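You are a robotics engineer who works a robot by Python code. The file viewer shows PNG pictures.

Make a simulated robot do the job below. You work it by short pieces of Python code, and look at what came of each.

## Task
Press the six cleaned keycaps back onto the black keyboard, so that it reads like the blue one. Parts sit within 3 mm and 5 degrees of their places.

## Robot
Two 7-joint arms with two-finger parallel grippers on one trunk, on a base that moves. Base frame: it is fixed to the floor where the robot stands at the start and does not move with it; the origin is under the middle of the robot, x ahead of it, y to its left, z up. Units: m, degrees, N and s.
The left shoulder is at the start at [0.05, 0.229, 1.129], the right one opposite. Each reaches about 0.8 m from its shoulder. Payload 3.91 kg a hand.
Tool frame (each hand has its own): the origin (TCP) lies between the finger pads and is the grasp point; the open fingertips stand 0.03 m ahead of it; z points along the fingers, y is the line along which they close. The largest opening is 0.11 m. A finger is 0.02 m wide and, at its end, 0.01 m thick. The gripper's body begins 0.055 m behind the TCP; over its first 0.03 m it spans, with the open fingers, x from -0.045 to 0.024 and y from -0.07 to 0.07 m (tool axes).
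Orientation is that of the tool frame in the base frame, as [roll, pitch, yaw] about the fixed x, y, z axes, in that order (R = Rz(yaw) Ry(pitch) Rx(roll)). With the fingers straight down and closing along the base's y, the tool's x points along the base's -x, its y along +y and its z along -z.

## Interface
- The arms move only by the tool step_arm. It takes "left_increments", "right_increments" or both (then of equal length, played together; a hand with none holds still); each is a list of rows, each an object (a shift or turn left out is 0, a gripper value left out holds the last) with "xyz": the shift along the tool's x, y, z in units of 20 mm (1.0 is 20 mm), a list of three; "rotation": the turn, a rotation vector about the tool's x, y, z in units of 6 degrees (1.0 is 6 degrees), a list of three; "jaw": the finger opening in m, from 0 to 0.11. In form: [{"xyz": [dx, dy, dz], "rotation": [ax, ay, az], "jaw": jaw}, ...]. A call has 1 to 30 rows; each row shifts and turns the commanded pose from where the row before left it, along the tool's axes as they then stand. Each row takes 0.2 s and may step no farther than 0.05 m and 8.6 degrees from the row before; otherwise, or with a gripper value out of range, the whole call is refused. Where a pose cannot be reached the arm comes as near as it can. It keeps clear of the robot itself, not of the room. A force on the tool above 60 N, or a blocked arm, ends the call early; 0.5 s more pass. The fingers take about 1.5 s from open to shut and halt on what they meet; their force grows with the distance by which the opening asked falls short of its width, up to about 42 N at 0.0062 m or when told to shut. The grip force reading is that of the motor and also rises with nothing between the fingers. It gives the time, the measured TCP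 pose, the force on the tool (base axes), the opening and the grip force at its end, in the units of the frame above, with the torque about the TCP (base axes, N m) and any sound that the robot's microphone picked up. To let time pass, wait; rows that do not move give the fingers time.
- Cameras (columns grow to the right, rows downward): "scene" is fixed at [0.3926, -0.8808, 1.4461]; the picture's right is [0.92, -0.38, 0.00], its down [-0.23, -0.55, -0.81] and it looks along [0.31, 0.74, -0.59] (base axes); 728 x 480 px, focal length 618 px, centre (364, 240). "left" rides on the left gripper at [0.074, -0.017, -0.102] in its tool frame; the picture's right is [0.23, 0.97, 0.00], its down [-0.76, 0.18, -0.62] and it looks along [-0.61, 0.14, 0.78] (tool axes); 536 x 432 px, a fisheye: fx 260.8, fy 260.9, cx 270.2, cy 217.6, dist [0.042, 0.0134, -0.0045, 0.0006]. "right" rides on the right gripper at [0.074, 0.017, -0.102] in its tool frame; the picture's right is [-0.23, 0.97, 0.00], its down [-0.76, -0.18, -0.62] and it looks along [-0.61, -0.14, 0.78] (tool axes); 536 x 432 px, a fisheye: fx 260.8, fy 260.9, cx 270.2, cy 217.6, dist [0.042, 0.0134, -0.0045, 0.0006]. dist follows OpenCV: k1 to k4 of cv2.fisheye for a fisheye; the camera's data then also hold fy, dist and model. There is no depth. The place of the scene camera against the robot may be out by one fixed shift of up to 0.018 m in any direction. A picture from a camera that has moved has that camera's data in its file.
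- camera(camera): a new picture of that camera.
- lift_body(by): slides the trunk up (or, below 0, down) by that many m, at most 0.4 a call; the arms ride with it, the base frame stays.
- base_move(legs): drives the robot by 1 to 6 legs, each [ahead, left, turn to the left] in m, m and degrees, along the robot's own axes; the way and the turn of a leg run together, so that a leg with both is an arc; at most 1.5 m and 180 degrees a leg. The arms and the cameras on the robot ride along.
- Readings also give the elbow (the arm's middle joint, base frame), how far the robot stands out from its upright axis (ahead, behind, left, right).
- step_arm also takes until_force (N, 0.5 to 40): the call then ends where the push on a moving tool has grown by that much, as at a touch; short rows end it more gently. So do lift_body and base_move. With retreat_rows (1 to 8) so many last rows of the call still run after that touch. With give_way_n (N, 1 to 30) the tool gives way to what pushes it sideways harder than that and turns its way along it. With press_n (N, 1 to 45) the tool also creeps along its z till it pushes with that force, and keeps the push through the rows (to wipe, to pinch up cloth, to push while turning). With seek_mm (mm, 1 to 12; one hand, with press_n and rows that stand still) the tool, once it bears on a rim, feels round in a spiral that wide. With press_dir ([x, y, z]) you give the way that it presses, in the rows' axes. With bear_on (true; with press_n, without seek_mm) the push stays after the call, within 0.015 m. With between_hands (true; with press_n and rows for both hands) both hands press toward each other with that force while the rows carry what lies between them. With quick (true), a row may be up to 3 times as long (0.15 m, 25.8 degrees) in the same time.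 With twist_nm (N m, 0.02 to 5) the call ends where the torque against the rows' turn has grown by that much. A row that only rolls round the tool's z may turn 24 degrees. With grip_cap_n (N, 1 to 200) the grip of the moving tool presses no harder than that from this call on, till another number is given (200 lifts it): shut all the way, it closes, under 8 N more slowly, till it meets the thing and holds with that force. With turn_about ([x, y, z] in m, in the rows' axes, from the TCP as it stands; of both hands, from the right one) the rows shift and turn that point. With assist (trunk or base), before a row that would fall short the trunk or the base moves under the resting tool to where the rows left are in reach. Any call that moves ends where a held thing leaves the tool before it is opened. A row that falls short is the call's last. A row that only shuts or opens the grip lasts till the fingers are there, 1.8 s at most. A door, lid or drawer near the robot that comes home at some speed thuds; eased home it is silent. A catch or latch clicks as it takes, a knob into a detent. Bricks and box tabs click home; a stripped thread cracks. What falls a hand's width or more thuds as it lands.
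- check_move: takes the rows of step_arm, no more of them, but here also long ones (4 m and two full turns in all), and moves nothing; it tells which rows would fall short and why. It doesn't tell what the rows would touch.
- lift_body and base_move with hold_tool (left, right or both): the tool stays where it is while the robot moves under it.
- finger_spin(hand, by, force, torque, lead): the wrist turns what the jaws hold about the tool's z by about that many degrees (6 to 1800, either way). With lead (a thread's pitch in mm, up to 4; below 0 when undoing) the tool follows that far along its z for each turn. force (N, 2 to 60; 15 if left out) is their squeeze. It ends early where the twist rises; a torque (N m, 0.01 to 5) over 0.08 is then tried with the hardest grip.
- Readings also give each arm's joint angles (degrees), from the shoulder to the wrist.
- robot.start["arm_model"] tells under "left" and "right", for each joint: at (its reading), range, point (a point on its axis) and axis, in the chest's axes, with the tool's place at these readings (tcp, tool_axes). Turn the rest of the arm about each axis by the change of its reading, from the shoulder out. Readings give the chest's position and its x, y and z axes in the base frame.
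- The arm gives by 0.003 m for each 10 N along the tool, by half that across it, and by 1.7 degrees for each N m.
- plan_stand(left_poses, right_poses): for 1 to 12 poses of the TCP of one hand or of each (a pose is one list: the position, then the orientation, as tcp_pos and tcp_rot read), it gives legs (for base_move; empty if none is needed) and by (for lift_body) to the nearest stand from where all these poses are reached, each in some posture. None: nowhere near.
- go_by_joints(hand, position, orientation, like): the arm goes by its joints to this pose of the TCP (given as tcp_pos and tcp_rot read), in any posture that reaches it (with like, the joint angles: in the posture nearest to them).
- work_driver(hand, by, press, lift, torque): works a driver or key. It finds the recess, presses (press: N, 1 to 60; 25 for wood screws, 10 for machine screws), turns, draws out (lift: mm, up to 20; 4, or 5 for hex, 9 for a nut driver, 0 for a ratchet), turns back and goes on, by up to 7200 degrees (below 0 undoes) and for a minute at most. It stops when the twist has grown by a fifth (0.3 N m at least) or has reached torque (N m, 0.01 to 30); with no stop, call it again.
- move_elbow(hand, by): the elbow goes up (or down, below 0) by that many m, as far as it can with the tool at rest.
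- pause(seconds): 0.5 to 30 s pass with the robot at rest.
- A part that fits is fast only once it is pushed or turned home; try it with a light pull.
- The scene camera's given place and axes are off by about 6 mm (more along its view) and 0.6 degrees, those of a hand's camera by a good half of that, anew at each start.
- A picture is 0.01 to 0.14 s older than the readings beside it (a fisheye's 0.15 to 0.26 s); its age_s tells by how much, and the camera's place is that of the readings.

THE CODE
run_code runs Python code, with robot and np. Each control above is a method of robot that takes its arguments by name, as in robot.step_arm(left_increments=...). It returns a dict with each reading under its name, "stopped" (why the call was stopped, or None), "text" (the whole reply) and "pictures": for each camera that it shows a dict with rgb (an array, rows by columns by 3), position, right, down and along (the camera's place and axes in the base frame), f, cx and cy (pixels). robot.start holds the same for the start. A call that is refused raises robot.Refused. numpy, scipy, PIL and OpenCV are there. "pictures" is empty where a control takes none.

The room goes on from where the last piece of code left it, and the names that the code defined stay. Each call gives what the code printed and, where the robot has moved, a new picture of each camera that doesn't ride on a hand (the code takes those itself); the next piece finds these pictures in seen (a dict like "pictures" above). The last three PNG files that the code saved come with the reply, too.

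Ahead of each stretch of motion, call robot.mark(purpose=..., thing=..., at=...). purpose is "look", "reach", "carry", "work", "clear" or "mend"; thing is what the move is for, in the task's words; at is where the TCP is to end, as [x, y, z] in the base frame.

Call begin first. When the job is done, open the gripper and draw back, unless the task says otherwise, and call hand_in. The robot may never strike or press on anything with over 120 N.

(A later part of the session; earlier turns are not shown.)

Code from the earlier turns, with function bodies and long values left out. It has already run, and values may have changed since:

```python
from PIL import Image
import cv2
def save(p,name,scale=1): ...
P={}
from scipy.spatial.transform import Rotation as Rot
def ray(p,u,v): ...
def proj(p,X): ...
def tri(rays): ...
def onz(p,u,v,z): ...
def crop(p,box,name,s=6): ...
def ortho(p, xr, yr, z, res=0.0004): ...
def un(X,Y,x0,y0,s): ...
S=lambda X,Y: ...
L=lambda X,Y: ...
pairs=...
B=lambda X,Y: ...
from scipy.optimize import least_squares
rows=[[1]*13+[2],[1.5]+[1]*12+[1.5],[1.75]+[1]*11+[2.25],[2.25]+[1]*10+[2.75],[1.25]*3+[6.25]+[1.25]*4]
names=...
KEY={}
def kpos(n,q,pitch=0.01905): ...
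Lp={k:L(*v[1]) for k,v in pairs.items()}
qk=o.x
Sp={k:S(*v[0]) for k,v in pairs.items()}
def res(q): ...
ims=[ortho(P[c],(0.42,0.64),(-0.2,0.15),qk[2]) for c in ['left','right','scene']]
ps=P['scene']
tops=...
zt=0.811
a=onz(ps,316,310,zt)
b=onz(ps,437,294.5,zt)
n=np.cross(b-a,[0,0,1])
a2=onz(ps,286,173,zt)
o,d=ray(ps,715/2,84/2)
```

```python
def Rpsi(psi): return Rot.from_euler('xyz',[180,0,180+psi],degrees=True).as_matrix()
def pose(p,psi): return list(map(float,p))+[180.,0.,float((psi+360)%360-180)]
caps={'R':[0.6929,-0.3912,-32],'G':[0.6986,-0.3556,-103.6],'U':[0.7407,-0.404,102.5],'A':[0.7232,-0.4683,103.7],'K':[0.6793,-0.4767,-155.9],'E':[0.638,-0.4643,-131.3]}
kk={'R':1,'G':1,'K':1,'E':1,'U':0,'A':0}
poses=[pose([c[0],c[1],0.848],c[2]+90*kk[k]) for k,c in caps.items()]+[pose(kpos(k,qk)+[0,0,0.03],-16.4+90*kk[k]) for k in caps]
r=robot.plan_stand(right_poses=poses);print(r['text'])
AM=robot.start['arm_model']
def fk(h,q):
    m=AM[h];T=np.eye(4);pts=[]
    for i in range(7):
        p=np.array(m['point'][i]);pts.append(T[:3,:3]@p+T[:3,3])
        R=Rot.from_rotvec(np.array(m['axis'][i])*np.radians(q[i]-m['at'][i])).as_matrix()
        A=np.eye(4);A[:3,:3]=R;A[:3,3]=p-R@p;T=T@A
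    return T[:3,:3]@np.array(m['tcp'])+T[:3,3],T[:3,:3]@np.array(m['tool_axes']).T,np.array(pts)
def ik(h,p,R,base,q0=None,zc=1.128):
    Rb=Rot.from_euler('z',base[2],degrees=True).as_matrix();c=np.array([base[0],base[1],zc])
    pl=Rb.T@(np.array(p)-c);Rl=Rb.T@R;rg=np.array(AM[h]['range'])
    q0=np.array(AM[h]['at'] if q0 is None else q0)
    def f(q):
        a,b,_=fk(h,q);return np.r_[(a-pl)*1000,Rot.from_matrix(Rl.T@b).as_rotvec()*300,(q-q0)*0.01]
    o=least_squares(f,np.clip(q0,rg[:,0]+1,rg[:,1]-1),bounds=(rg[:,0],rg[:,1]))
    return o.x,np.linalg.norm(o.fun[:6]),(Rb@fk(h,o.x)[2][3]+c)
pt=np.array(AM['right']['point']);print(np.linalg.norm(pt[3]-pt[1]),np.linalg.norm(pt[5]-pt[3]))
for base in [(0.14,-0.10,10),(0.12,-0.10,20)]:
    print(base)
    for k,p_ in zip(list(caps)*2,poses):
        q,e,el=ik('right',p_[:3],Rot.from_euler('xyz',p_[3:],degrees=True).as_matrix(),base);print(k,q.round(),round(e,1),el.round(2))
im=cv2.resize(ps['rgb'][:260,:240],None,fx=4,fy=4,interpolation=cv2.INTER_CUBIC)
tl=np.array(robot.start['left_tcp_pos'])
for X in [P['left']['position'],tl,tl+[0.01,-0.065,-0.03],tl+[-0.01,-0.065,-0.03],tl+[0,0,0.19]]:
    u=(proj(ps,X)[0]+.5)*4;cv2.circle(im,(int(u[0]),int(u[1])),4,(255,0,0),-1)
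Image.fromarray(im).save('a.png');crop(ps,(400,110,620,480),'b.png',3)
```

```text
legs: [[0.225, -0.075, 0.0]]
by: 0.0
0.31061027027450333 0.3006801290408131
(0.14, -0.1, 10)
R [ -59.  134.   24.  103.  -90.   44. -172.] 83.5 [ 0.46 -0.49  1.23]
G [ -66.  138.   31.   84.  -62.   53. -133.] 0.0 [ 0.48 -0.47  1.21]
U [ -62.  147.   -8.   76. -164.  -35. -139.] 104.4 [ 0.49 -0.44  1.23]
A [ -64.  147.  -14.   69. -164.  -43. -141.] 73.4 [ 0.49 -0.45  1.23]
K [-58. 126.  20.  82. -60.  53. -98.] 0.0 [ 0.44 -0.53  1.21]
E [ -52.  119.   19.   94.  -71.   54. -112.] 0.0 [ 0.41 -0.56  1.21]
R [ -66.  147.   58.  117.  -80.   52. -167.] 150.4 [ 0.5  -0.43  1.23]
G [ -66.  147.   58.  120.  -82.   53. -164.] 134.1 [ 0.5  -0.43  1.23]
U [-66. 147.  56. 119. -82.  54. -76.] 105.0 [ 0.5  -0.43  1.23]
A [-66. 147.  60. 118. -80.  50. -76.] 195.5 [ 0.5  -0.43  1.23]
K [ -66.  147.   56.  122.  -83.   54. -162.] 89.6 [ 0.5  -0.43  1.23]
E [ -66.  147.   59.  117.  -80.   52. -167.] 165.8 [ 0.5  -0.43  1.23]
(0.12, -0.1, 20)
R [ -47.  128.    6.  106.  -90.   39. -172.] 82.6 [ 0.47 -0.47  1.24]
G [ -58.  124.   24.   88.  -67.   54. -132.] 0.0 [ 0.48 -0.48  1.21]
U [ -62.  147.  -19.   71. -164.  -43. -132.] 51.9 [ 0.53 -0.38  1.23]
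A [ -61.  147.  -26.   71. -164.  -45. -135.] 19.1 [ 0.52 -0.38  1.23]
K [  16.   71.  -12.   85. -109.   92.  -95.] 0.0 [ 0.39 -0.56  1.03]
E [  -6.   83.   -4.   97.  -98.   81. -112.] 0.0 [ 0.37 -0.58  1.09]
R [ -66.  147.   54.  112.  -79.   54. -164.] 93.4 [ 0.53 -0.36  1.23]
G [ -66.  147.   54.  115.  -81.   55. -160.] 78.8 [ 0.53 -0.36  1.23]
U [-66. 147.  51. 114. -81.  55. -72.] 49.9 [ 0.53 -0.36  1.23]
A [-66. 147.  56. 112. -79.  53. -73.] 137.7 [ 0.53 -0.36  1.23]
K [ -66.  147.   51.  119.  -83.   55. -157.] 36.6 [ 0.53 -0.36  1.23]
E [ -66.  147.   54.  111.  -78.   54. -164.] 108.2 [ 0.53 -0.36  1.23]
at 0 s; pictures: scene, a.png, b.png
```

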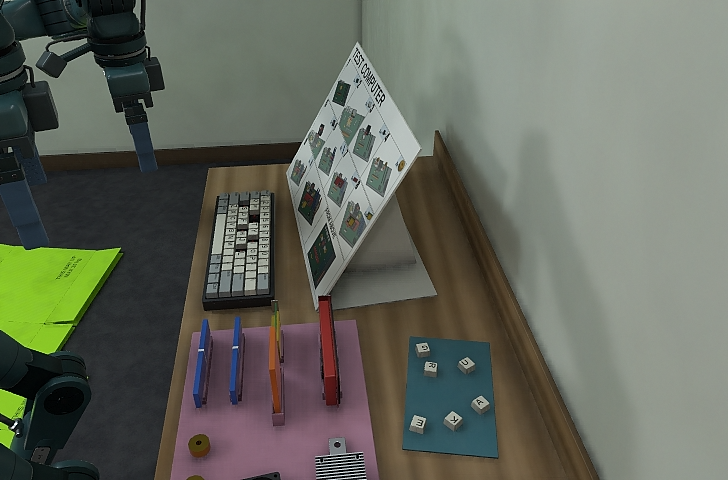

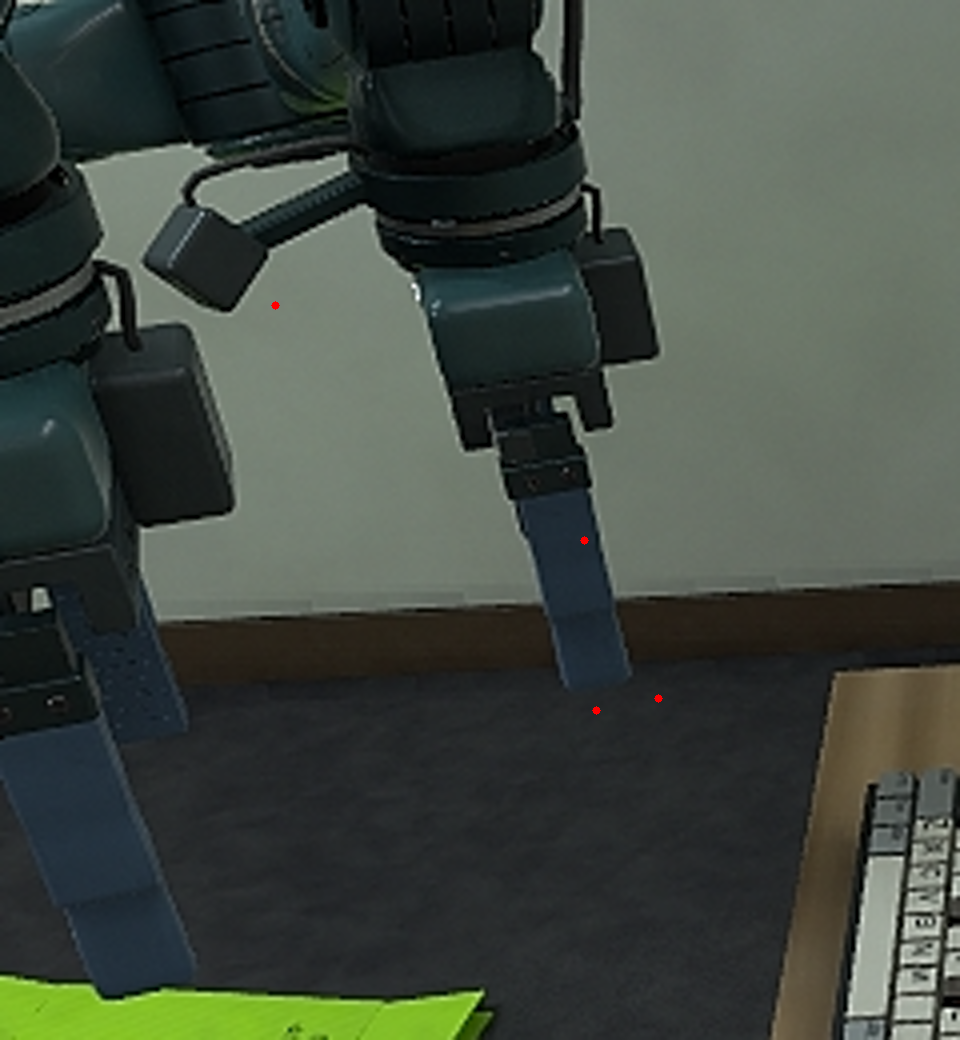

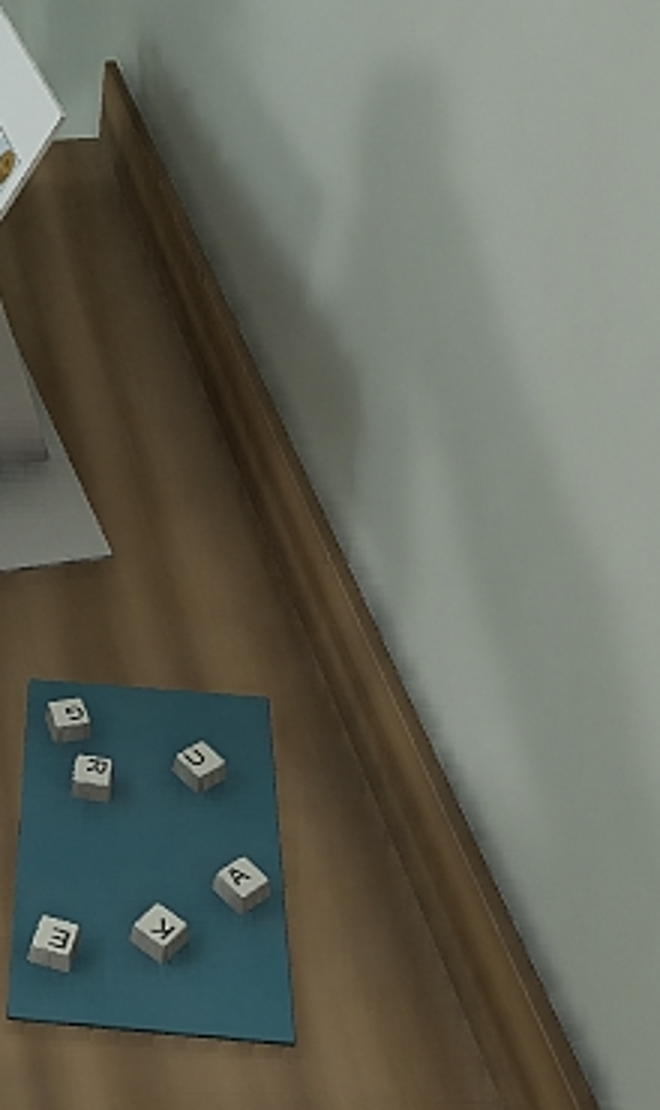

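```python
off=np.array([0.007,-0.004])
base=(0.16,-0.08,0)
for q0,kk in [([90,30,80,80,90,95,-100],{'R':-1,'G':1,'K':1,'E':0,'U':-1,'A':-1}),([90,30,80,80,-90,-95,0],{'R':1,'G':1,'K':1,'E':1,'U':0,'A':0}),([90,30,-80,80,-90,95,-100],{'R':-1,'G':1,'K':1,'E':0,'U':-1,'A':-1}),([90,30,-80,80,90,-95,0],{'R':1,'G':1,'K':1,'E':1,'U':0,'A':0})]:
    print(q0)
    for k,c in caps.items():
        q,e,el=ik('right',[c[0]+off[0],c[1]+off[1],0.843],Rpsi(c[2]+90*kk[k]),base,q0)
        q2,e2,el2=ik('right',kpos(k,qk)+[0,0,0.03],Rpsi(-16.4+90*kk[k]),base,q0)
        print(k,q.round(),round(e,1),el.round(2),'|',q2.round(),round(e2,1),el2.round(2))
```

```text
[90, 30, 80, 80, 90, 95, -100]
R [  97.  -23.  120.   76.   76.   66. -106.] 0.0 [ 0.5  -0.2   1.15] | [ 80. -23. 147.   2.  42.  92. -52.] 186.1 [ 0.49 -0.2   1.06]
G [  44.   -5.   11.   72.  164.  115. -172.] 40.8 [ 0.44 -0.29  0.92] | [ 79. -23. 147.   2.  42.  94. 128.] 200.9 [ 0.49 -0.2   1.06]
U [ 81. -18.  92.  57.  95.  81. 128.] 0.0 [ 0.51 -0.23  1.08] | [ 79. -23. 147.   2.  38.  95. -52.] 187.1 [ 0.49 -0.2   1.06]
A [ 81. -11.  93.  58.  95.  81. 119.] 0.0 [ 0.51 -0.27  1.08] | [ 79. -23. 147.   2.  47.  90. -53.] 211.2 [ 0.49 -0.2   1.06]
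K [  74.  -16.   83.   73.  105.   88. -170.] 0.0 [ 0.5  -0.24  1.05] | [ 78. -23. 147.   2.  38.  96. 128.] 206.5 [ 0.49 -0.2   1.05]
E [  77.  -23.   89.   86.  102.   85. -113.] 0.0 [ 0.5  -0.21  1.06] | [  80.  -23.  147.    2.   44.   91. -143.] 188.7 [ 0.49 -0.2   1.06]
[90, 30, 80, 80, -90, -95, 0]
R [  61.  -23.   60.   76.  -60.  -99. -101.] 0.0 [ 0.47 -0.2   1.  ] | [113. -23. 147. 126. -72. -72. 172.] 358.2 [ 0.48 -0.2   1.23]
G [ 103.  -23.  132.   75. -114.  -59.  -27.] 0.0 [ 0.5  -0.2   1.18] | [116. -23. 147. 132. -73. -72. 172.] 340.0 [ 0.48 -0.2   1.24]
U [109. -13. 142.  92. -90. -41. 172.] 119.1 [ 0.5  -0.25  1.21] | [  79.  -23.  147.    2. -142.  -95.   38.] 187.2 [ 0.49 -0.2   1.06]
A [102. -12. 127.  87. -90. -54. 172.] 100.7 [ 0.51 -0.26  1.18] | [  79.  -23.  147.    2. -133.  -90.   37.] 211.3 [ 0.49 -0.2   1.06]
K [ 78. -16.  89.  73. -80. -84.   9.] 0.0 [ 0.51 -0.24  1.07] | [118. -23. 147. 136. -74. -68. 172.] 291.1 [ 0.47 -0.2   1.25]
E [ 76. -23.  88.  86. -78. -86. -23.] 0.0 [ 0.5  -0.21  1.06] | [112. -23. 147. 124. -71. -73. 172.] 374.3 [ 0.49 -0.2   1.22]
[90, 30, -80, 80, -90, 95, -100]
R [ 75.  47. -83.  76. -99.  83. -29.] 0.0 [ 0.43 -0.52  1.07] | [  73.   -1.  -84.   83. -107.   94.    9.] 0.0 [ 0.51 -0.29  1.04]
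G [  78.   43.  -87.   75.  -97.   82. -133.] 0.0 [ 0.45 -0.5   1.08] | [  82.    3.  -94.   92.  -99.   86. -164.] 0.0 [ 0.52 -0.31  1.08]
U [  83.   39.  -95.   59.  -90.   78. -172.] 3.8 [ 0.46 -0.49  1.09] | [  71.   10.  -83.   97. -108.   96.   12.] 0.0 [ 0.5  -0.34  1.03]
A [  85.   48. -100.   67.  -90.   75. -172.] 25.6 [ 0.43 -0.53  1.11] | [  75.  -11.  -86.   72. -106.   92.    8.] 0.0 [ 0.5  -0.23  1.05]
K [ 76.  55. -85.  73. -96.  81. -96.] 0.0 [ 0.4  -0.55  1.08] | [  82.   13.  -95.  105. -100.   86. -162.] 0.0 [ 0.51 -0.36  1.08]
E [ 74.  62. -85.  86. -97.  81. -24.] 0.0 [ 0.37 -0.57  1.08] | [  79.   -4.  -91.   78. -101.   88.  -81.] 0.0 [ 0.51 -0.27  1.07]
[90, 30, -80, 80, 90, -95, 0]
R [ 77.  47. -87.  76.  83. -82. -29.] 0.0 [ 0.43 -0.52  1.08] | [ 79.  -0. -91.  83.  80. -88.  11.] 0.0 [ 0.51 -0.29  1.07]
G [ 76.  43. -85.  75.  81. -83.  46.] 0.0 [ 0.44 -0.5   1.07] | [ 79.   3. -91.  92.  79. -89.  16.] 0.0 [ 0.51 -0.31  1.07]
U [ 79.  38. -87.  57.  85. -82. -84.] 0.0 [ 0.46 -0.49  1.08] | [ 72.  10. -84.  97.  73. -95. 102.] 0.0 [ 0.5  -0.34  1.04]
A [ 78.  46. -86.  58.  85. -81. -91.] 0.0 [ 0.44 -0.52  1.08] | [ 76. -11. -87.  72.  75. -91.  99.] 0.0 [ 0.5  -0.23  1.05]
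K [ 75.  55. -83.  73.  83. -82.  84.] 0.0 [ 0.4  -0.55  1.08] | [ 78.  14. -91. 105.  78. -89.  18.] 0.0 [ 0.51 -0.36  1.06]
E [ 74.  62. -85.  86.  83. -80.  66.] 0.0 [ 0.37 -0.57  1.08] | [ 80.  -4. -91.  78.  80. -88.   9.] 0.0 [ 0.51 -0.27  1.07]
at 0 s; pictures: none, as the robot has not moved
```

```python
kk={'R':1,'G':1,'K':1,'E':1,'U':0,'A':0}
qa=np.array(AM['right']['at'])
for q0 in ([80,50,-87,90,83,-82,60],[78,50,-87,90,-97,82,-110]):
    qb,e,el=ik('right',[0.44,-0.38,1.0],Rpsi(-41),(0,0,0),q0);print(qb.round(),e)
    for s in np.linspace(0,1,9):
        p,R,pts=fk('right',qa+(qb-qa)*s);print(round(s,2),(p+[0,0,1.128]).round(2),R[:,2].round(2),(pts[3]+[0,0,1.128]).round(2))
ST={'r':robot.start}
def cur(h='right'):
    r=ST['r'];return np.array(r[h+'_tcp_pos']),Rot.from_euler('xyz',r[h+'_tcp_rot'],degrees=True).as_matrix()
def mkrows(p0,R0,poses,jaws=None):
    out=[]
    for i,(p,R) in enumerate(poses):
        d={'xyz':(R0.T@(p-p0)/0.02).tolist(),'rotation':(np.degrees(Rot.from_matrix(R0.T@R).as_rotvec())/6).tolist()}
        if jaws is not None and jaws[i] is not None: d['jaw']=float(jaws[i])
        out.append(d);p0,R0=p,R
    return out
p0,R0=cur('left');tgt=np.array([0.30,0.36,1.06])
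ss=np.linspace(0,1,15)[1:];ss=ss*ss*(3-2*ss)
Lrows=mkrows(p0,R0,[(p0+(tgt-p0)*s+np.array([0.03,0,0])*np.sin(np.pi*s),R0) for s in ss])
print(robot.check_move(left_increments=Lrows)['text'])
```

```text
[  91.   70.  -80.  100.   92. -101.   72.] 0.0008435648075319048
0.0 [ 0.3  -0.29  1.14] [ 0.  0. -1.] [ 0.08 -0.5   1.28]
0.12 [ 0.33 -0.24  1.17] [ 0.16  0.59 -0.79] [ 0.05 -0.51  1.25]
0.25 [ 0.38 -0.24  1.25] [ 0.41  0.86 -0.29] [ 0.04 -0.53  1.22]
0.38 [ 0.44 -0.3   1.31] [0.68 0.71 0.18] [ 0.04 -0.53  1.18]
0.5 [ 0.5  -0.39  1.3 ] [0.9  0.31 0.3 ] [ 0.05 -0.54  1.15]
0.62 [ 0.54 -0.46  1.23] [ 1.   -0.01  0.03] [ 0.08 -0.54  1.13]
0.75 [ 0.55 -0.46  1.12] [ 0.89 -0.1  -0.44] [ 0.11 -0.53  1.12]
0.88 [ 0.51 -0.42  1.03] [ 0.53 -0.03 -0.85] [ 0.14 -0.52  1.12]
1.0 [ 0.44 -0.38  1.  ] [ 0.  0. -1.] [ 0.18 -0.51  1.13]
[  90.   70.  -79.  100.  -88.  101. -108.] 0.0007345864956174469
0.0 [ 0.3  -0.29  1.14] [ 0.  0. -1.] [ 0.08 -0.5   1.28]
0.12 [ 0.31 -0.34  1.13] [ 0.05  0.06 -1.  ] [ 0.05 -0.51  1.25]
0.25 [ 0.31 -0.38  1.11] [ 0.08  0.13 -0.99] [ 0.04 -0.53  1.22]
0.38 [ 0.33 -0.4   1.09] [ 0.1   0.18 -0.98] [ 0.04 -0.53  1.18]
0.5 [ 0.34 -0.41  1.06] [ 0.09  0.22 -0.97] [ 0.05 -0.54  1.15]
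0.62 [ 0.36 -0.41  1.04] [ 0.07  0.23 -0.97] [ 0.08 -0.54  1.13]
0.75 [ 0.39 -0.4   1.02] [ 0.04  0.21 -0.98] [ 0.11 -0.53  1.12]
0.88 [ 0.41 -0.39  1.  ] [ 0.01  0.13 -0.99] [ 0.14 -0.52  1.12]
1.0 [ 0.44 -0.38  1.  ] [ 0.  0. -1.] [ 0.18 -0.51  1.13]
every row is in reach
at 0 s; pictures: scene
```

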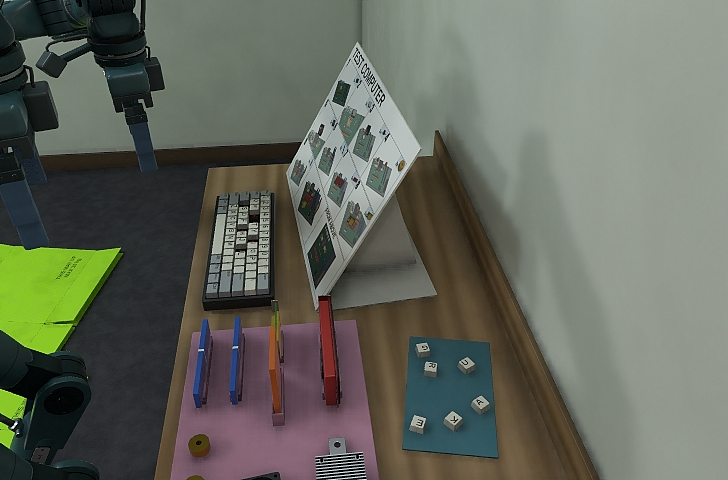

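```python
a=onz(P['right'],374/2,492/2,0.806);b=onz(P['right'],177/2,481/2,0.806);print(a,b,np.linalg.norm(a-b))
robot.mark(purpose='clear',thing='black keyboard',at=[0.30,0.36,1.06])
r=robot.step_arm(left_increments=Lrows,right_increments=[{'jaw':0.030}]*len(Lrows));ST['r']=r;print(r['text'])
P['r1']=robot.camera(camera='right')['pictures']['right'];save(P['r1'],'a.png',2)
```

```text
[ 0.59694196 -0.56964776  0.806     ] [ 0.52266538 -0.84944846  0.806     ] 0.2894916980883583
time_s: 3.3
left_tcp_pos: [0.3002, 0.3602, 1.0603]
left_tcp_rot: [-180.0, 0.1, -179.9]
left_ft_force: [0.6, 0.3, -0.1]
left_torque: [0.02, 0.0, 0.01]
left_grip_width: 0.1098
left_grasp_force: 0.1
left_joint angles: [100.4, 87.0, -74.1, 127.2, 107.0, -110.2, 43.3]
left_elbow: [0.084, 0.5386, 1.1445]
right_tcp_pos: [0.2952, -0.2939, 1.136]
right_tcp_rot: [179.8, -0.1, 179.8]
right_ft_force: [-0.7, 0.1, 1.0]
right_torque: [0.03, -0.01, 0.01]
right_grip_width: 0.0302
right_grasp_force: 0.0
right_joint angles: [-4.0, 118.0, 34.2, 124.2, -50.5, 95.6, -134.0]
right_elbow: [0.0758, -0.4991, 1.286]
left joints allow a turn about the tool's z of: [210.0, -120.0]
right joints allow a turn about the tool's z of: [330.0, -40.0]
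trunk travel left (down, up): [-0.349, 0.154]
robot x, y, heading: [0.0002, -0.0002, -0.1]
stands out: [0.348, 0.295, 0.6, 0.571]
chest position: [0.0013, -0.0, 1.1302]
chest axes: [[1.0, 0.0, 0.0], [0.0, 1.0, 0.0], [0.0, 0.0, 1.0]]
at 3 s; pictures: scene, a.png
```

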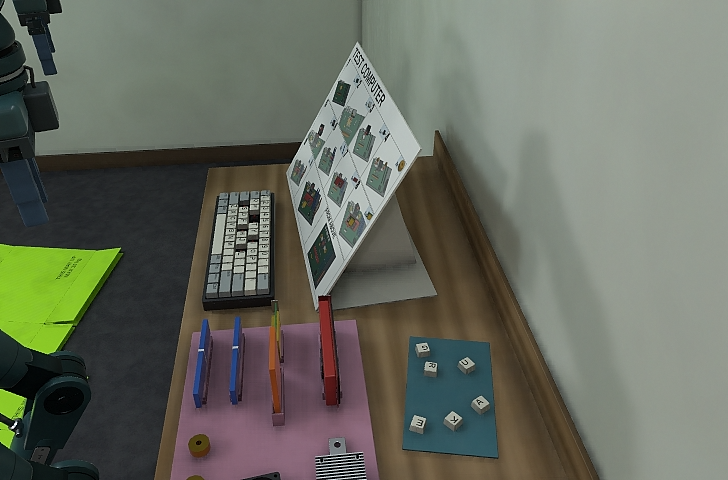

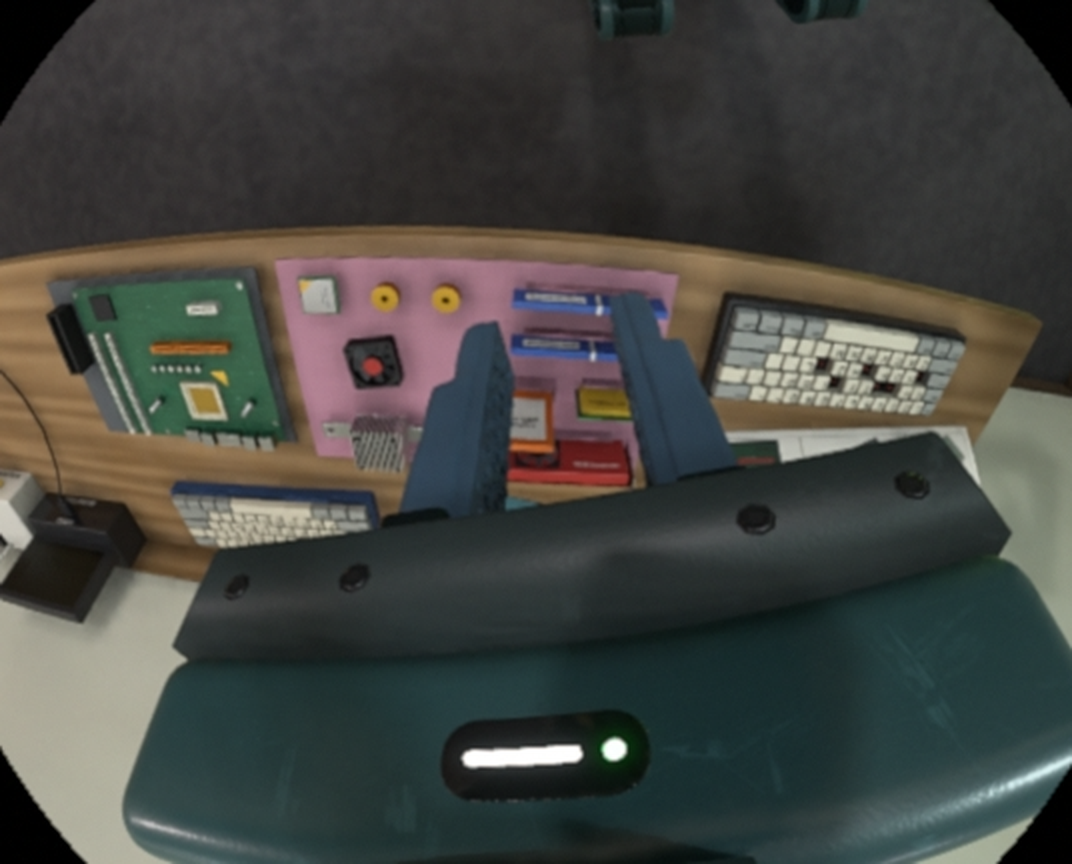

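```python
tp=[0.50,-0.50,0.98]
qb,e,el=ik('right',tp,Rpsi(-20),(0,0,0),[80,50,-87,90,83,-82,60]);print(qb.round(),e,el)
robot.mark(purpose='reach',thing='keycap E',at=tp)
try:
    r=robot.go_by_joints(hand='right',position=tp,orientation=pose(tp,-20)[3:],like=qb.tolist());ST['r']=r;print(r['text'])
    P['r2']=robot.camera(camera='right')['pictures']['right'];save(P['r2'],'a.png',2)
except robot.Refused as ex: print('refused',ex)
```

```text
[ 91.  64. -83.  68.  87. -97.  24.] 0.0018560383535948272 [ 0.20167972 -0.50003057  1.13221419]
time_s: 8.5
left_tcp_pos: [0.3005, 0.3602, 1.0599]
left_tcp_rot: [-180.0, 0.1, -179.9]
left_ft_force: [-0.2, -0.1, -0.6]
left_torque: [-0.01, 0.02, 0.0]
left_grip_width: 0.1098
left_grasp_force: 0.1
left_joint angles: [100.3, 86.9, -74.1, 127.1, 107.0, -110.3, 43.4]
left_elbow: [0.084, 0.5386, 1.1445]
right_tcp_pos: [0.5001, -0.5, 0.9802]
right_tcp_rot: [179.9, 0.0, 160.1]
right_ft_force: [0.8, 0.8, -1.1]
right_torque: [-0.01, -0.01, 0.03]
right_grip_width: 0.0302
right_grasp_force: 0.0
right_joint angles: [86.9, 64.2, -77.1, 68.5, 85.1, -98.9, 23.7]
right_elbow: [0.2046, -0.4993, 1.1227]
trunk travel left (down, up): [-0.349, 0.154]
robot x, y, heading: [0.0002, -0.0002, -0.1]
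stands out: [0.547, 0.295, 0.6, 0.561]
chest position: [0.0006, -0.0009, 1.1299]
chest axes: [[1.0, 0.0, 0.0], [0.0, 1.0, 0.0], [0.0, 0.0, 1.0]]
at 8 s; pictures: scene, a.png
```

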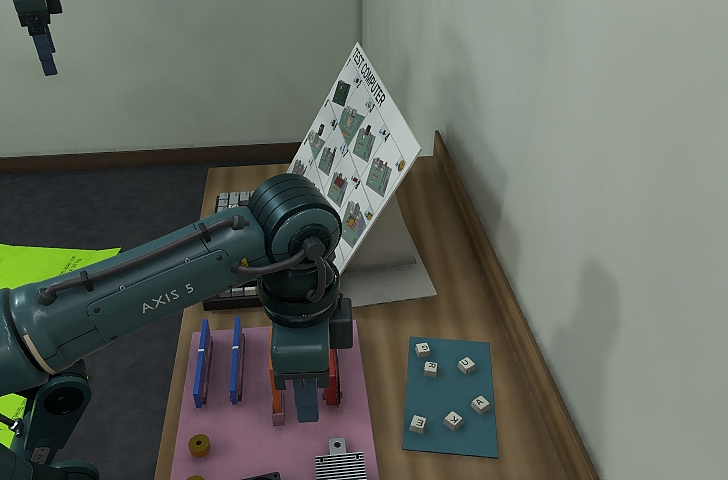

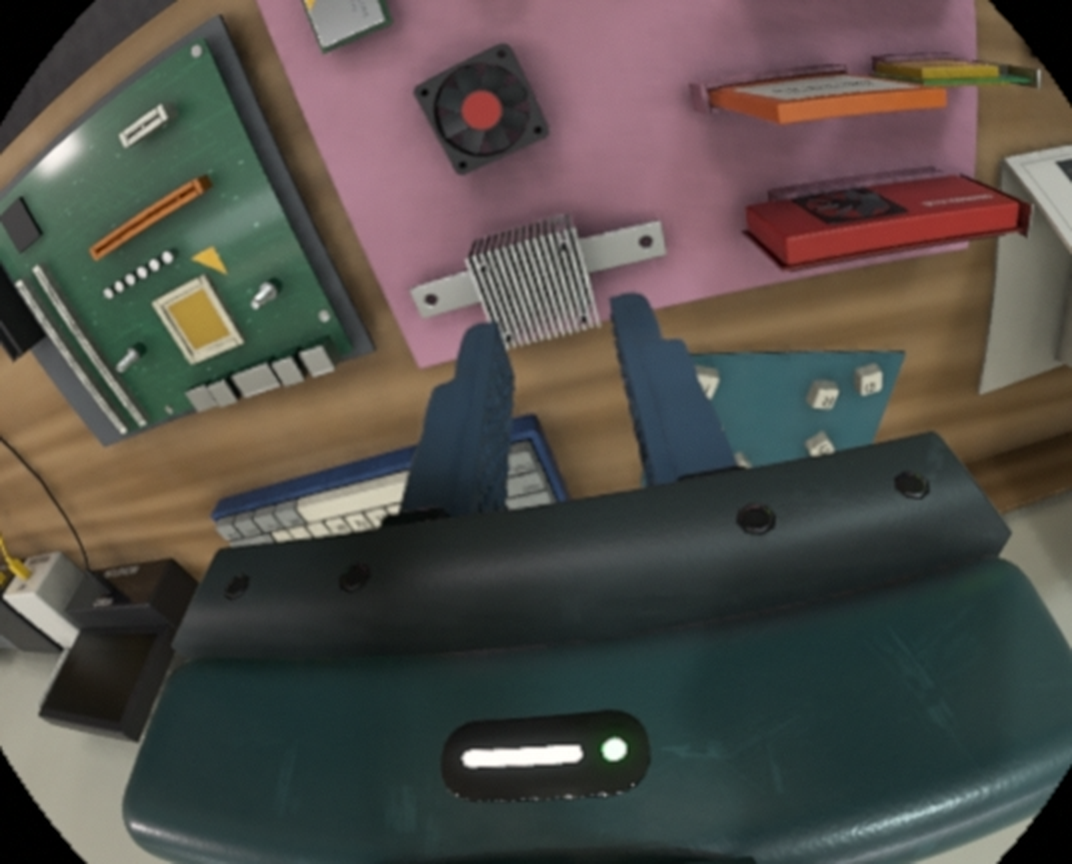

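```python
P['r2']['tcp']=cur()
robot.mark(purpose='reach',thing='keycap E',at=[0.66,-0.58,0.98])
r=robot.base_move(legs=[[0.16,-0.08,0]]);ST['r']=r;print(r['text'])
def snap(name,n=4):
    ims=[]
    for i in range(n):
        r=robot.camera(camera='right');p=r['pictures']['right'];ims.append(p['rgb'].astype(np.float32))
    p=dict(p);p['rgb']=np.mean(ims,0).round().astype(np.uint8)
    if 'right_tcp_pos' in r: ST['r']=r
    p['tcp']=cur();p['jaw']=ST['r']['right_grip_width'];P[name]=p;return p
p=snap('r3');save(p,'a.png',2)
Image.fromarray(ortho(p,(0.52,0.80),(-0.90,-0.32),0.836,0.0004)).save('b.png')
```

```text
time_s: 10.3
left_tcp_pos: [0.4598, 0.2802, 1.0609]
left_tcp_rot: [-179.9, 0.0, -179.7]
left_ft_force: [0.8, -0.2, -0.1]
left_torque: [0.0, 0.01, -0.01]
left_grip_width: 0.1098
left_grasp_force: 0.0
left_joint angles: [100.3, 86.9, -74.1, 127.1, 107.0, -110.3, 43.4]
left_elbow: [0.2428, 0.4579, 1.1416]
right_tcp_pos: [0.663, -0.5772, 0.9812]
right_tcp_rot: [179.8, 0.0, 160.4]
right_ft_force: [0.2, 0.4, 0.0]
right_torque: [0.02, 0.01, 0.03]
right_grip_width: 0.0302
right_grasp_force: 0.0
right_joint angles: [86.9, 64.2, -77.1, 68.6, 85.0, -98.9, 23.7]
right_elbow: [0.3626, -0.5776, 1.1248]
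trunk travel left (down, up): [-0.349, 0.154]
robot x, y, heading: [0.161, -0.0813, -0.0]
stands out: [0.548, 0.295, 0.6, 0.561]
chest position: [0.1615, -0.08, 1.1299]
chest axes: [[1.0, 0.0041, -0.0003], [-0.0041, 1.0, 0.0002], [0.0003, -0.0002, 1.0]]
at 10 s; pictures: scene, a.png, b.png
```

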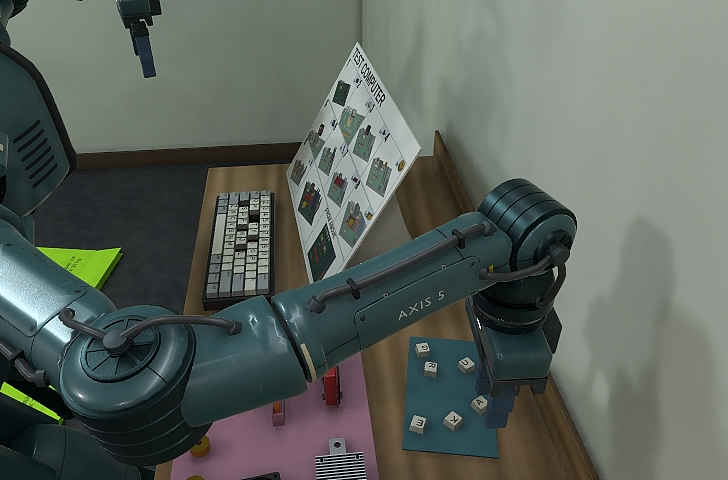

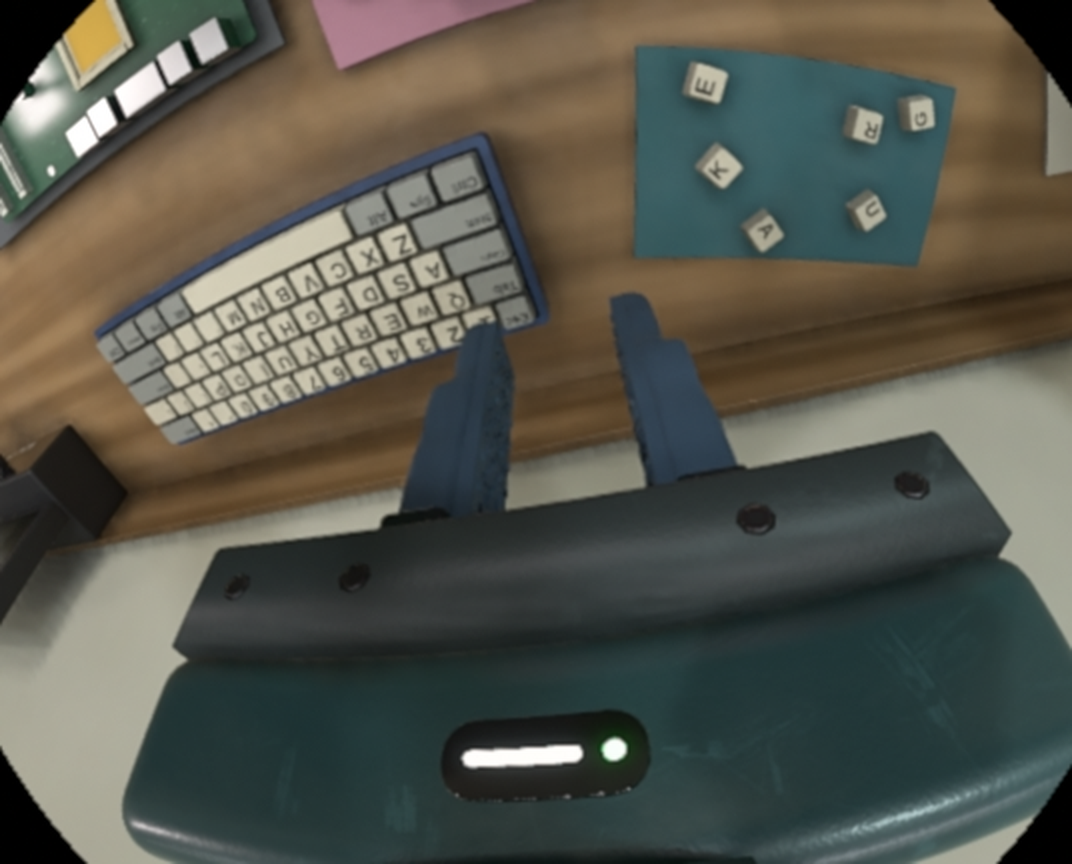

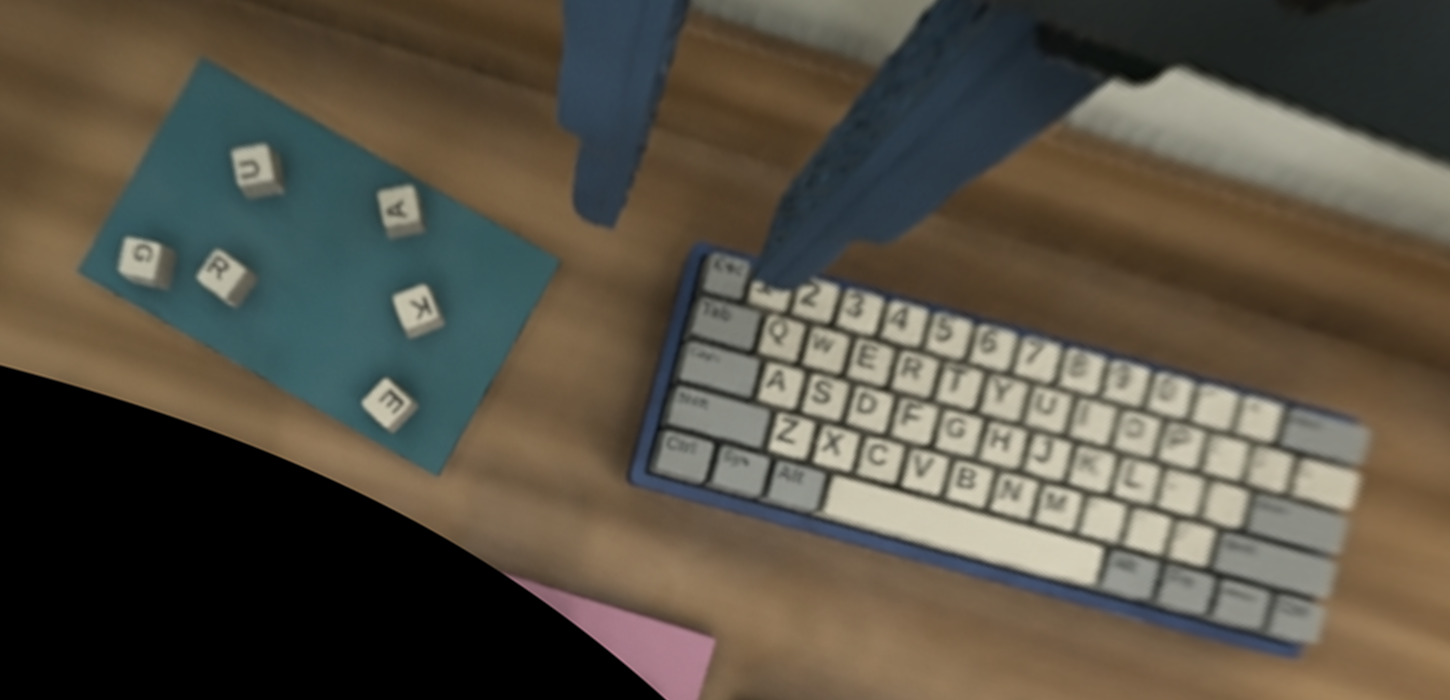

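```python
def intool(p):
    t,R=p['tcp'];q=dict(p);q['position']=R.T@(p['position']-t)
    for k in ['right','down','along']:q[k]=R.T@p[k]
    return q
P['right']['tcp']=(np.array(robot.start['right_tcp_pos']),Rot.from_euler('xyz',robot.start['right_tcp_rot'],degrees=True).as_matrix());P['right']['jaw']=0.11
for n in ['right','r2','r3']:
    q=intool(P[n]);print([q[k].round(4) for k in ['position','right','down','along']])
print(robot.camera(camera='right').keys())
def overlay(p,segs,box,s,name=None,col=(255,0,0),gain=1.0):
    im=Image.fromarray(np.clip(p['rgb']*gain,0,255).astype(np.uint8)).crop(box);im=np.array(im.resize((im.width*s,im.height*s),Image.BICUBIC))
    for a,b in segs:
        uv=proj(p,np.linspace(a,b,8));uv=((uv-box[:2]+0.5)*s-0.5)
        cv2.polylines(im,[(uv*16).round().astype(np.int32)],False,col,1,cv2.LINE_AA,4)
    if name: Image.fromarray(im).save(name)
    return im
def fsegs(j):
    o=[]
    for s in (-1,1):
        y=s*j/2;y2=s*(j/2+0.01)
        o+=[([.01,y,.03],[-.01,y,.03]),([.01,y,.03],[.01,y,-.03]),([-.01,y,.03],[-.01,y,-.03]),([.01,y,.03],[.01,y2,.03]),([.01,y2,.03],[.01,y2,.01])]
    return o
overlay(intool(P['r3']),fsegs(0.03),(190,130,390,270),7,'a.png',gain=1.8)
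overlay(intool(P['right']),fsegs(0.11),(110,120,480,280),4,'b.png',gain=1.8);
```

```text
[array([ 0.074 ,  0.0172, -0.1015]), array([-2.241e-01,  9.746e-01,  8.000e-04]), array([-0.7603, -0.1743, -0.6258]), array([-0.6098, -0.1409,  0.7799])]
[array([ 0.0742,  0.0166, -0.1021]), array([-2.257e-01,  9.742e-01,  3.000e-04]), array([-0.7623, -0.1764, -0.6227]), array([-0.6066, -0.1408,  0.7825])]
[array([ 0.0724,  0.017 , -0.1002]), array([-0.2286,  0.9736,  0.0014]), array([-0.761 , -0.1778, -0.624 ]), array([-0.6073, -0.1437,  0.7814])]
dict_keys(['stopped', 'text', 'taken', 'pictures'])
at 10 s; pictures: a.png, b.png
```

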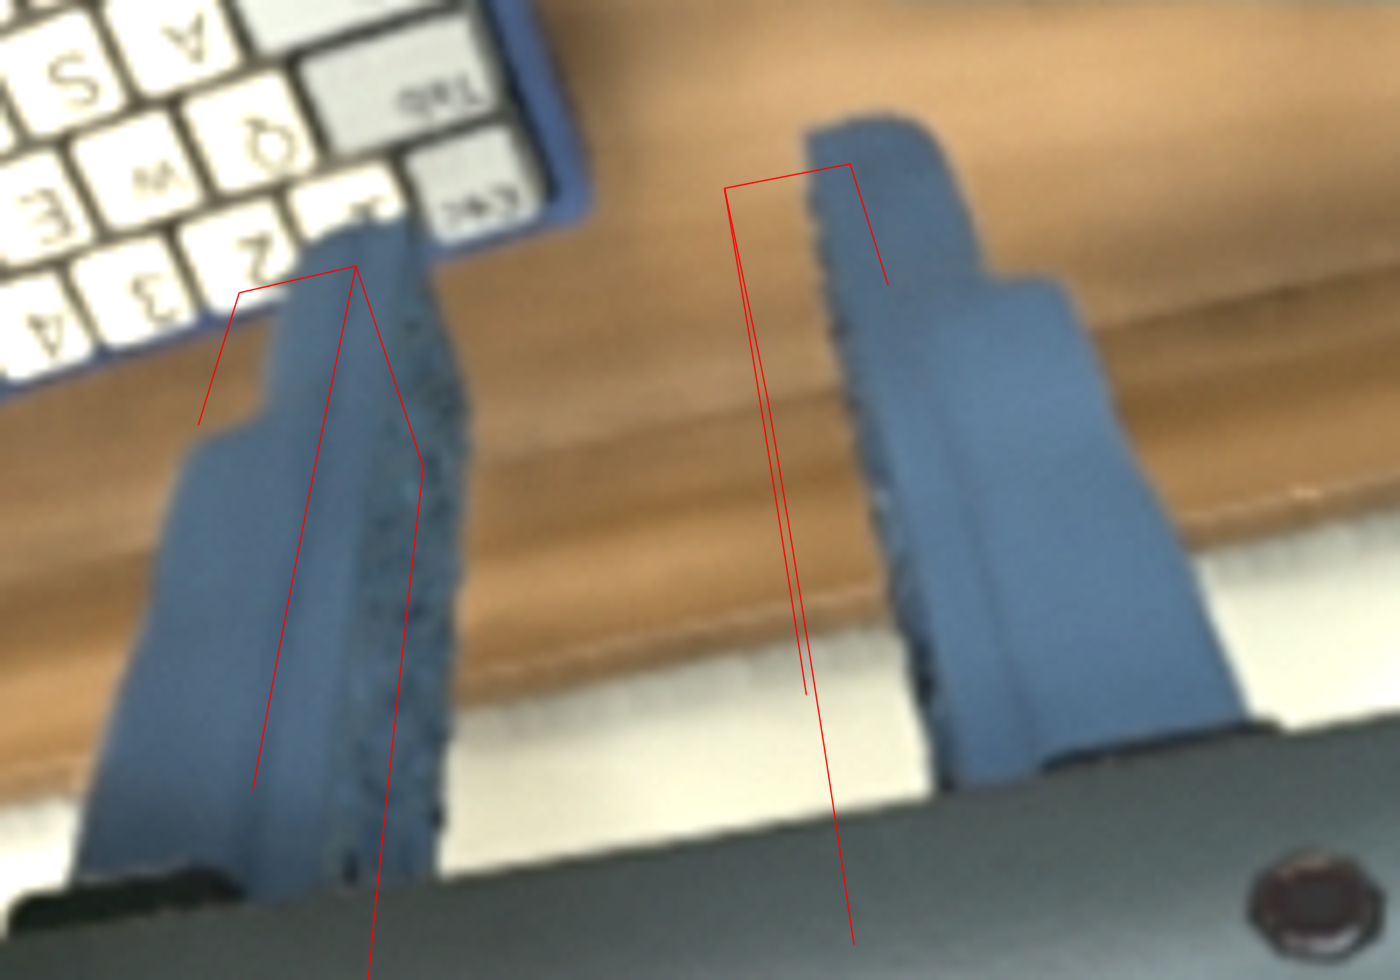

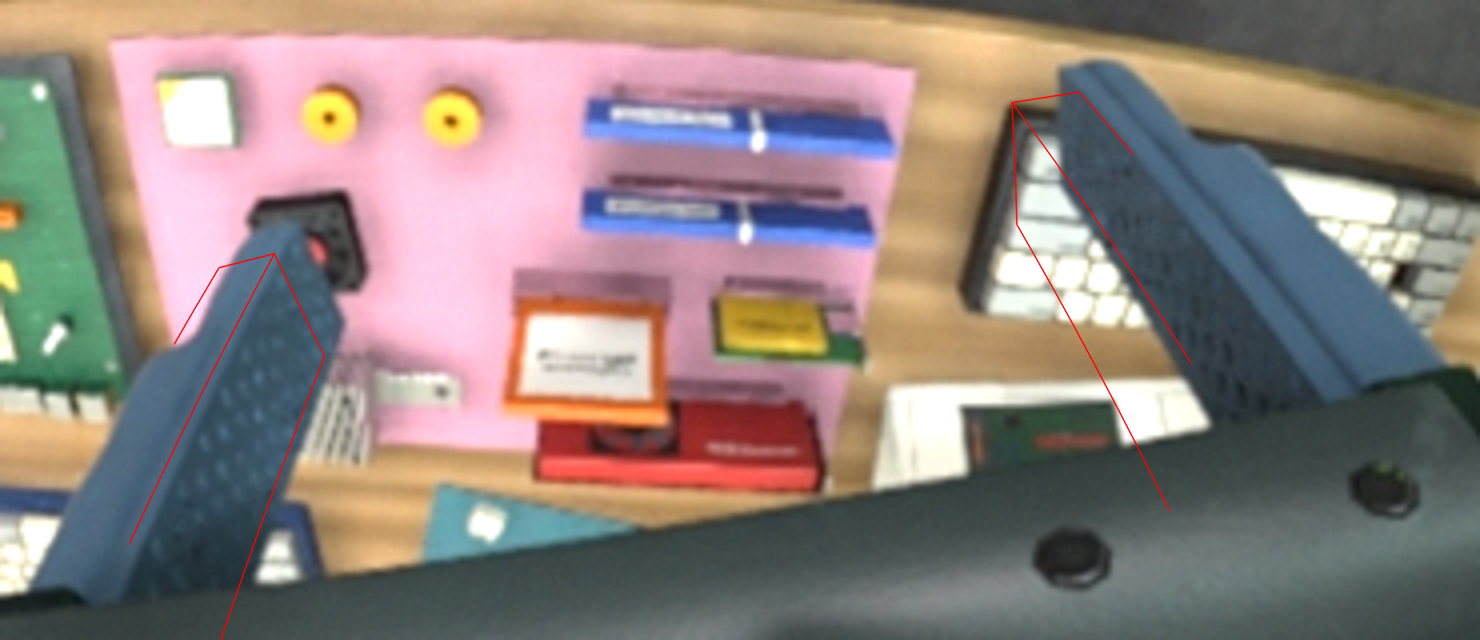

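```python
from scipy.ndimage import map_coordinates, gaussian_filter
for i in range(2):
    p=robot.camera(camera='right')['pictures']['right'];print(p['position'],p['along'],p['right'])
def find_edge(img,uv,n,rng=3.0,sign=0):
    # img: float HxWxC ; strongest change along n ; sign -1: bright->dark along n
    t=np.arange(-rng-1,rng+1.01,0.25)
    pts=uv[:,None,:]+t[None,:,None]*n[:,None,:]
    v=np.stack([map_coordinates(img[...,c],[pts[...,1],pts[...,0]],order=1,mode='nearest') for c in range(img.shape[2])],-1)
    g=v[:,4:]-v[:,:-4];tt=t[2:-2]
    g=np.linalg.norm(g,axis=-1) if sign==0 else np.maximum(sign*g.mean(-1),0)
    i=np.argmax(g[:,2:-2],1)+2;gm=g[np.arange(len(g)),i]
    w=np.maximum(g-0.5*gm[:,None],0)*(np.abs(tt[None]-tt[i][:,None])<=1.5)
    d=(w*tt).sum(1)/np.maximum(w.sum(1),1e-9)
    return uv+d[:,None]*n,gm
CN_p=np.array([0.0741,0.0169,-0.1018]);al=np.array([-0.6075,-0.1412,0.7817]);al/=np.linalg.norm(al);ri=np.array([al[1],-al[0],0]);ri/=np.linalg.norm(ri);CN_R=np.stack([ri,np.cross(al,ri),al],1);print(CN_R.T)
def camtool(c,p=None):
    q=dict(P['r3'] if p is None else p);R=Rot.from_rotvec(c[3:6]).as_matrix()@CN_R
    q['position']=CN_p+c[:3];q['right'],q['down'],q['along']=R.T;return q
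fp=[(0.0302,1,1,un(805,131,190,130,7)),(0.0302,-1,1,un(418,215,190,130,7)),(0.0302,-1,-1,un(470,400,190,130,7)),(0.1099,1,1,un(1060,67,110,120,4)),(0.1099,1,-1,un(1063,187,110,120,4)),(0.1099,-1,1,un(300,222,110,120,4)),(0.1099,-1,-1,un(344,316,110,120,4))]
scr=[(1,0,(912,484)),(1,1,(756,519)),(-1,1,(355,577)),(-1,0,(237,586))]
def fres(x):
    c=x[:6];w,dj,s0,s1,sz=x[6:11];q=camtool(c)
    r=[(proj(q,[sx*w,sy*(j/2+dj),0.03])[0]-uv)/0.7 for j,sy,sx,uv in fp]
    r+=[(proj(q,[0.0243,sy*(s0,s1)[k],sz])[0]-un(*uv,0,0,2))/0.7 for sy,k,uv in scr]
    return np.r_[np.concatenate(r),c[:3]/0.004,c[3:]/0.007,(w-0.01)/0.0005,dj/0.001]
o=least_squares(fres,np.r_[np.zeros(6),0.01,0,0.045,0.025,-0.062],x_scale=0.001);xf=o.x
print((xf[:3]*1000).round(2),np.degrees(xf[3:6]).round(2),(xf[6:]*1000).round(2),o.fun.round(1));print(np.sqrt(np.diag(np.linalg.inv(o.jac.T@o.jac)))*1000)
overlay(camtool(xf[:6],P['r3']),fsegs(0.0302+2*xf[7]),(190,130,390,270),7,'a.png',gain=1.5)
overlay(camtool(xf[:6],P['right']),fsegs(0.11+2*xf[7]),(110,120,480,280),4,'b.png',gain=1.8);
```

```text
[ 0.6004 -0.5372  1.0815] [ 0.5248 -0.3365 -0.7819] [0.5419 0.8405 0.002 ]
[ 0.6004 -0.5372  1.0815] [ 0.5248 -0.3365 -0.7819] [0.5419 0.8405 0.002 ]
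[[-0.22639322  0.97403599  0.        ]
 [-0.76138544 -0.17696728 -0.62367844]
 [-0.60748524 -0.14119657  0.78168101]]
[-4.4  -7.03 -0.07] [-0.06 -0.25 -0.28] [  9.26   0.7   43.83  23.97 -65.35] [ 0.3  0.2 -0.6 -0.8  0.6  0.4  0.1  0.5 -0.3 -1.1  0.1 -0.4  0.6  1.4
 -0.3  0.4  0.  -0.3  0.1 -0.2 -0.5  0.1 -1.1 -1.8 -0.  -0.1 -0.6 -0.7
 -1.5  0.7]
[0.95570178 0.36014016 1.09758146 2.02233119 6.37197699 2.71237772
 0.17731733 0.30850298 0.77211587 0.43796002 0.90546178]
at 10 s; pictures: a.png, b.png
```

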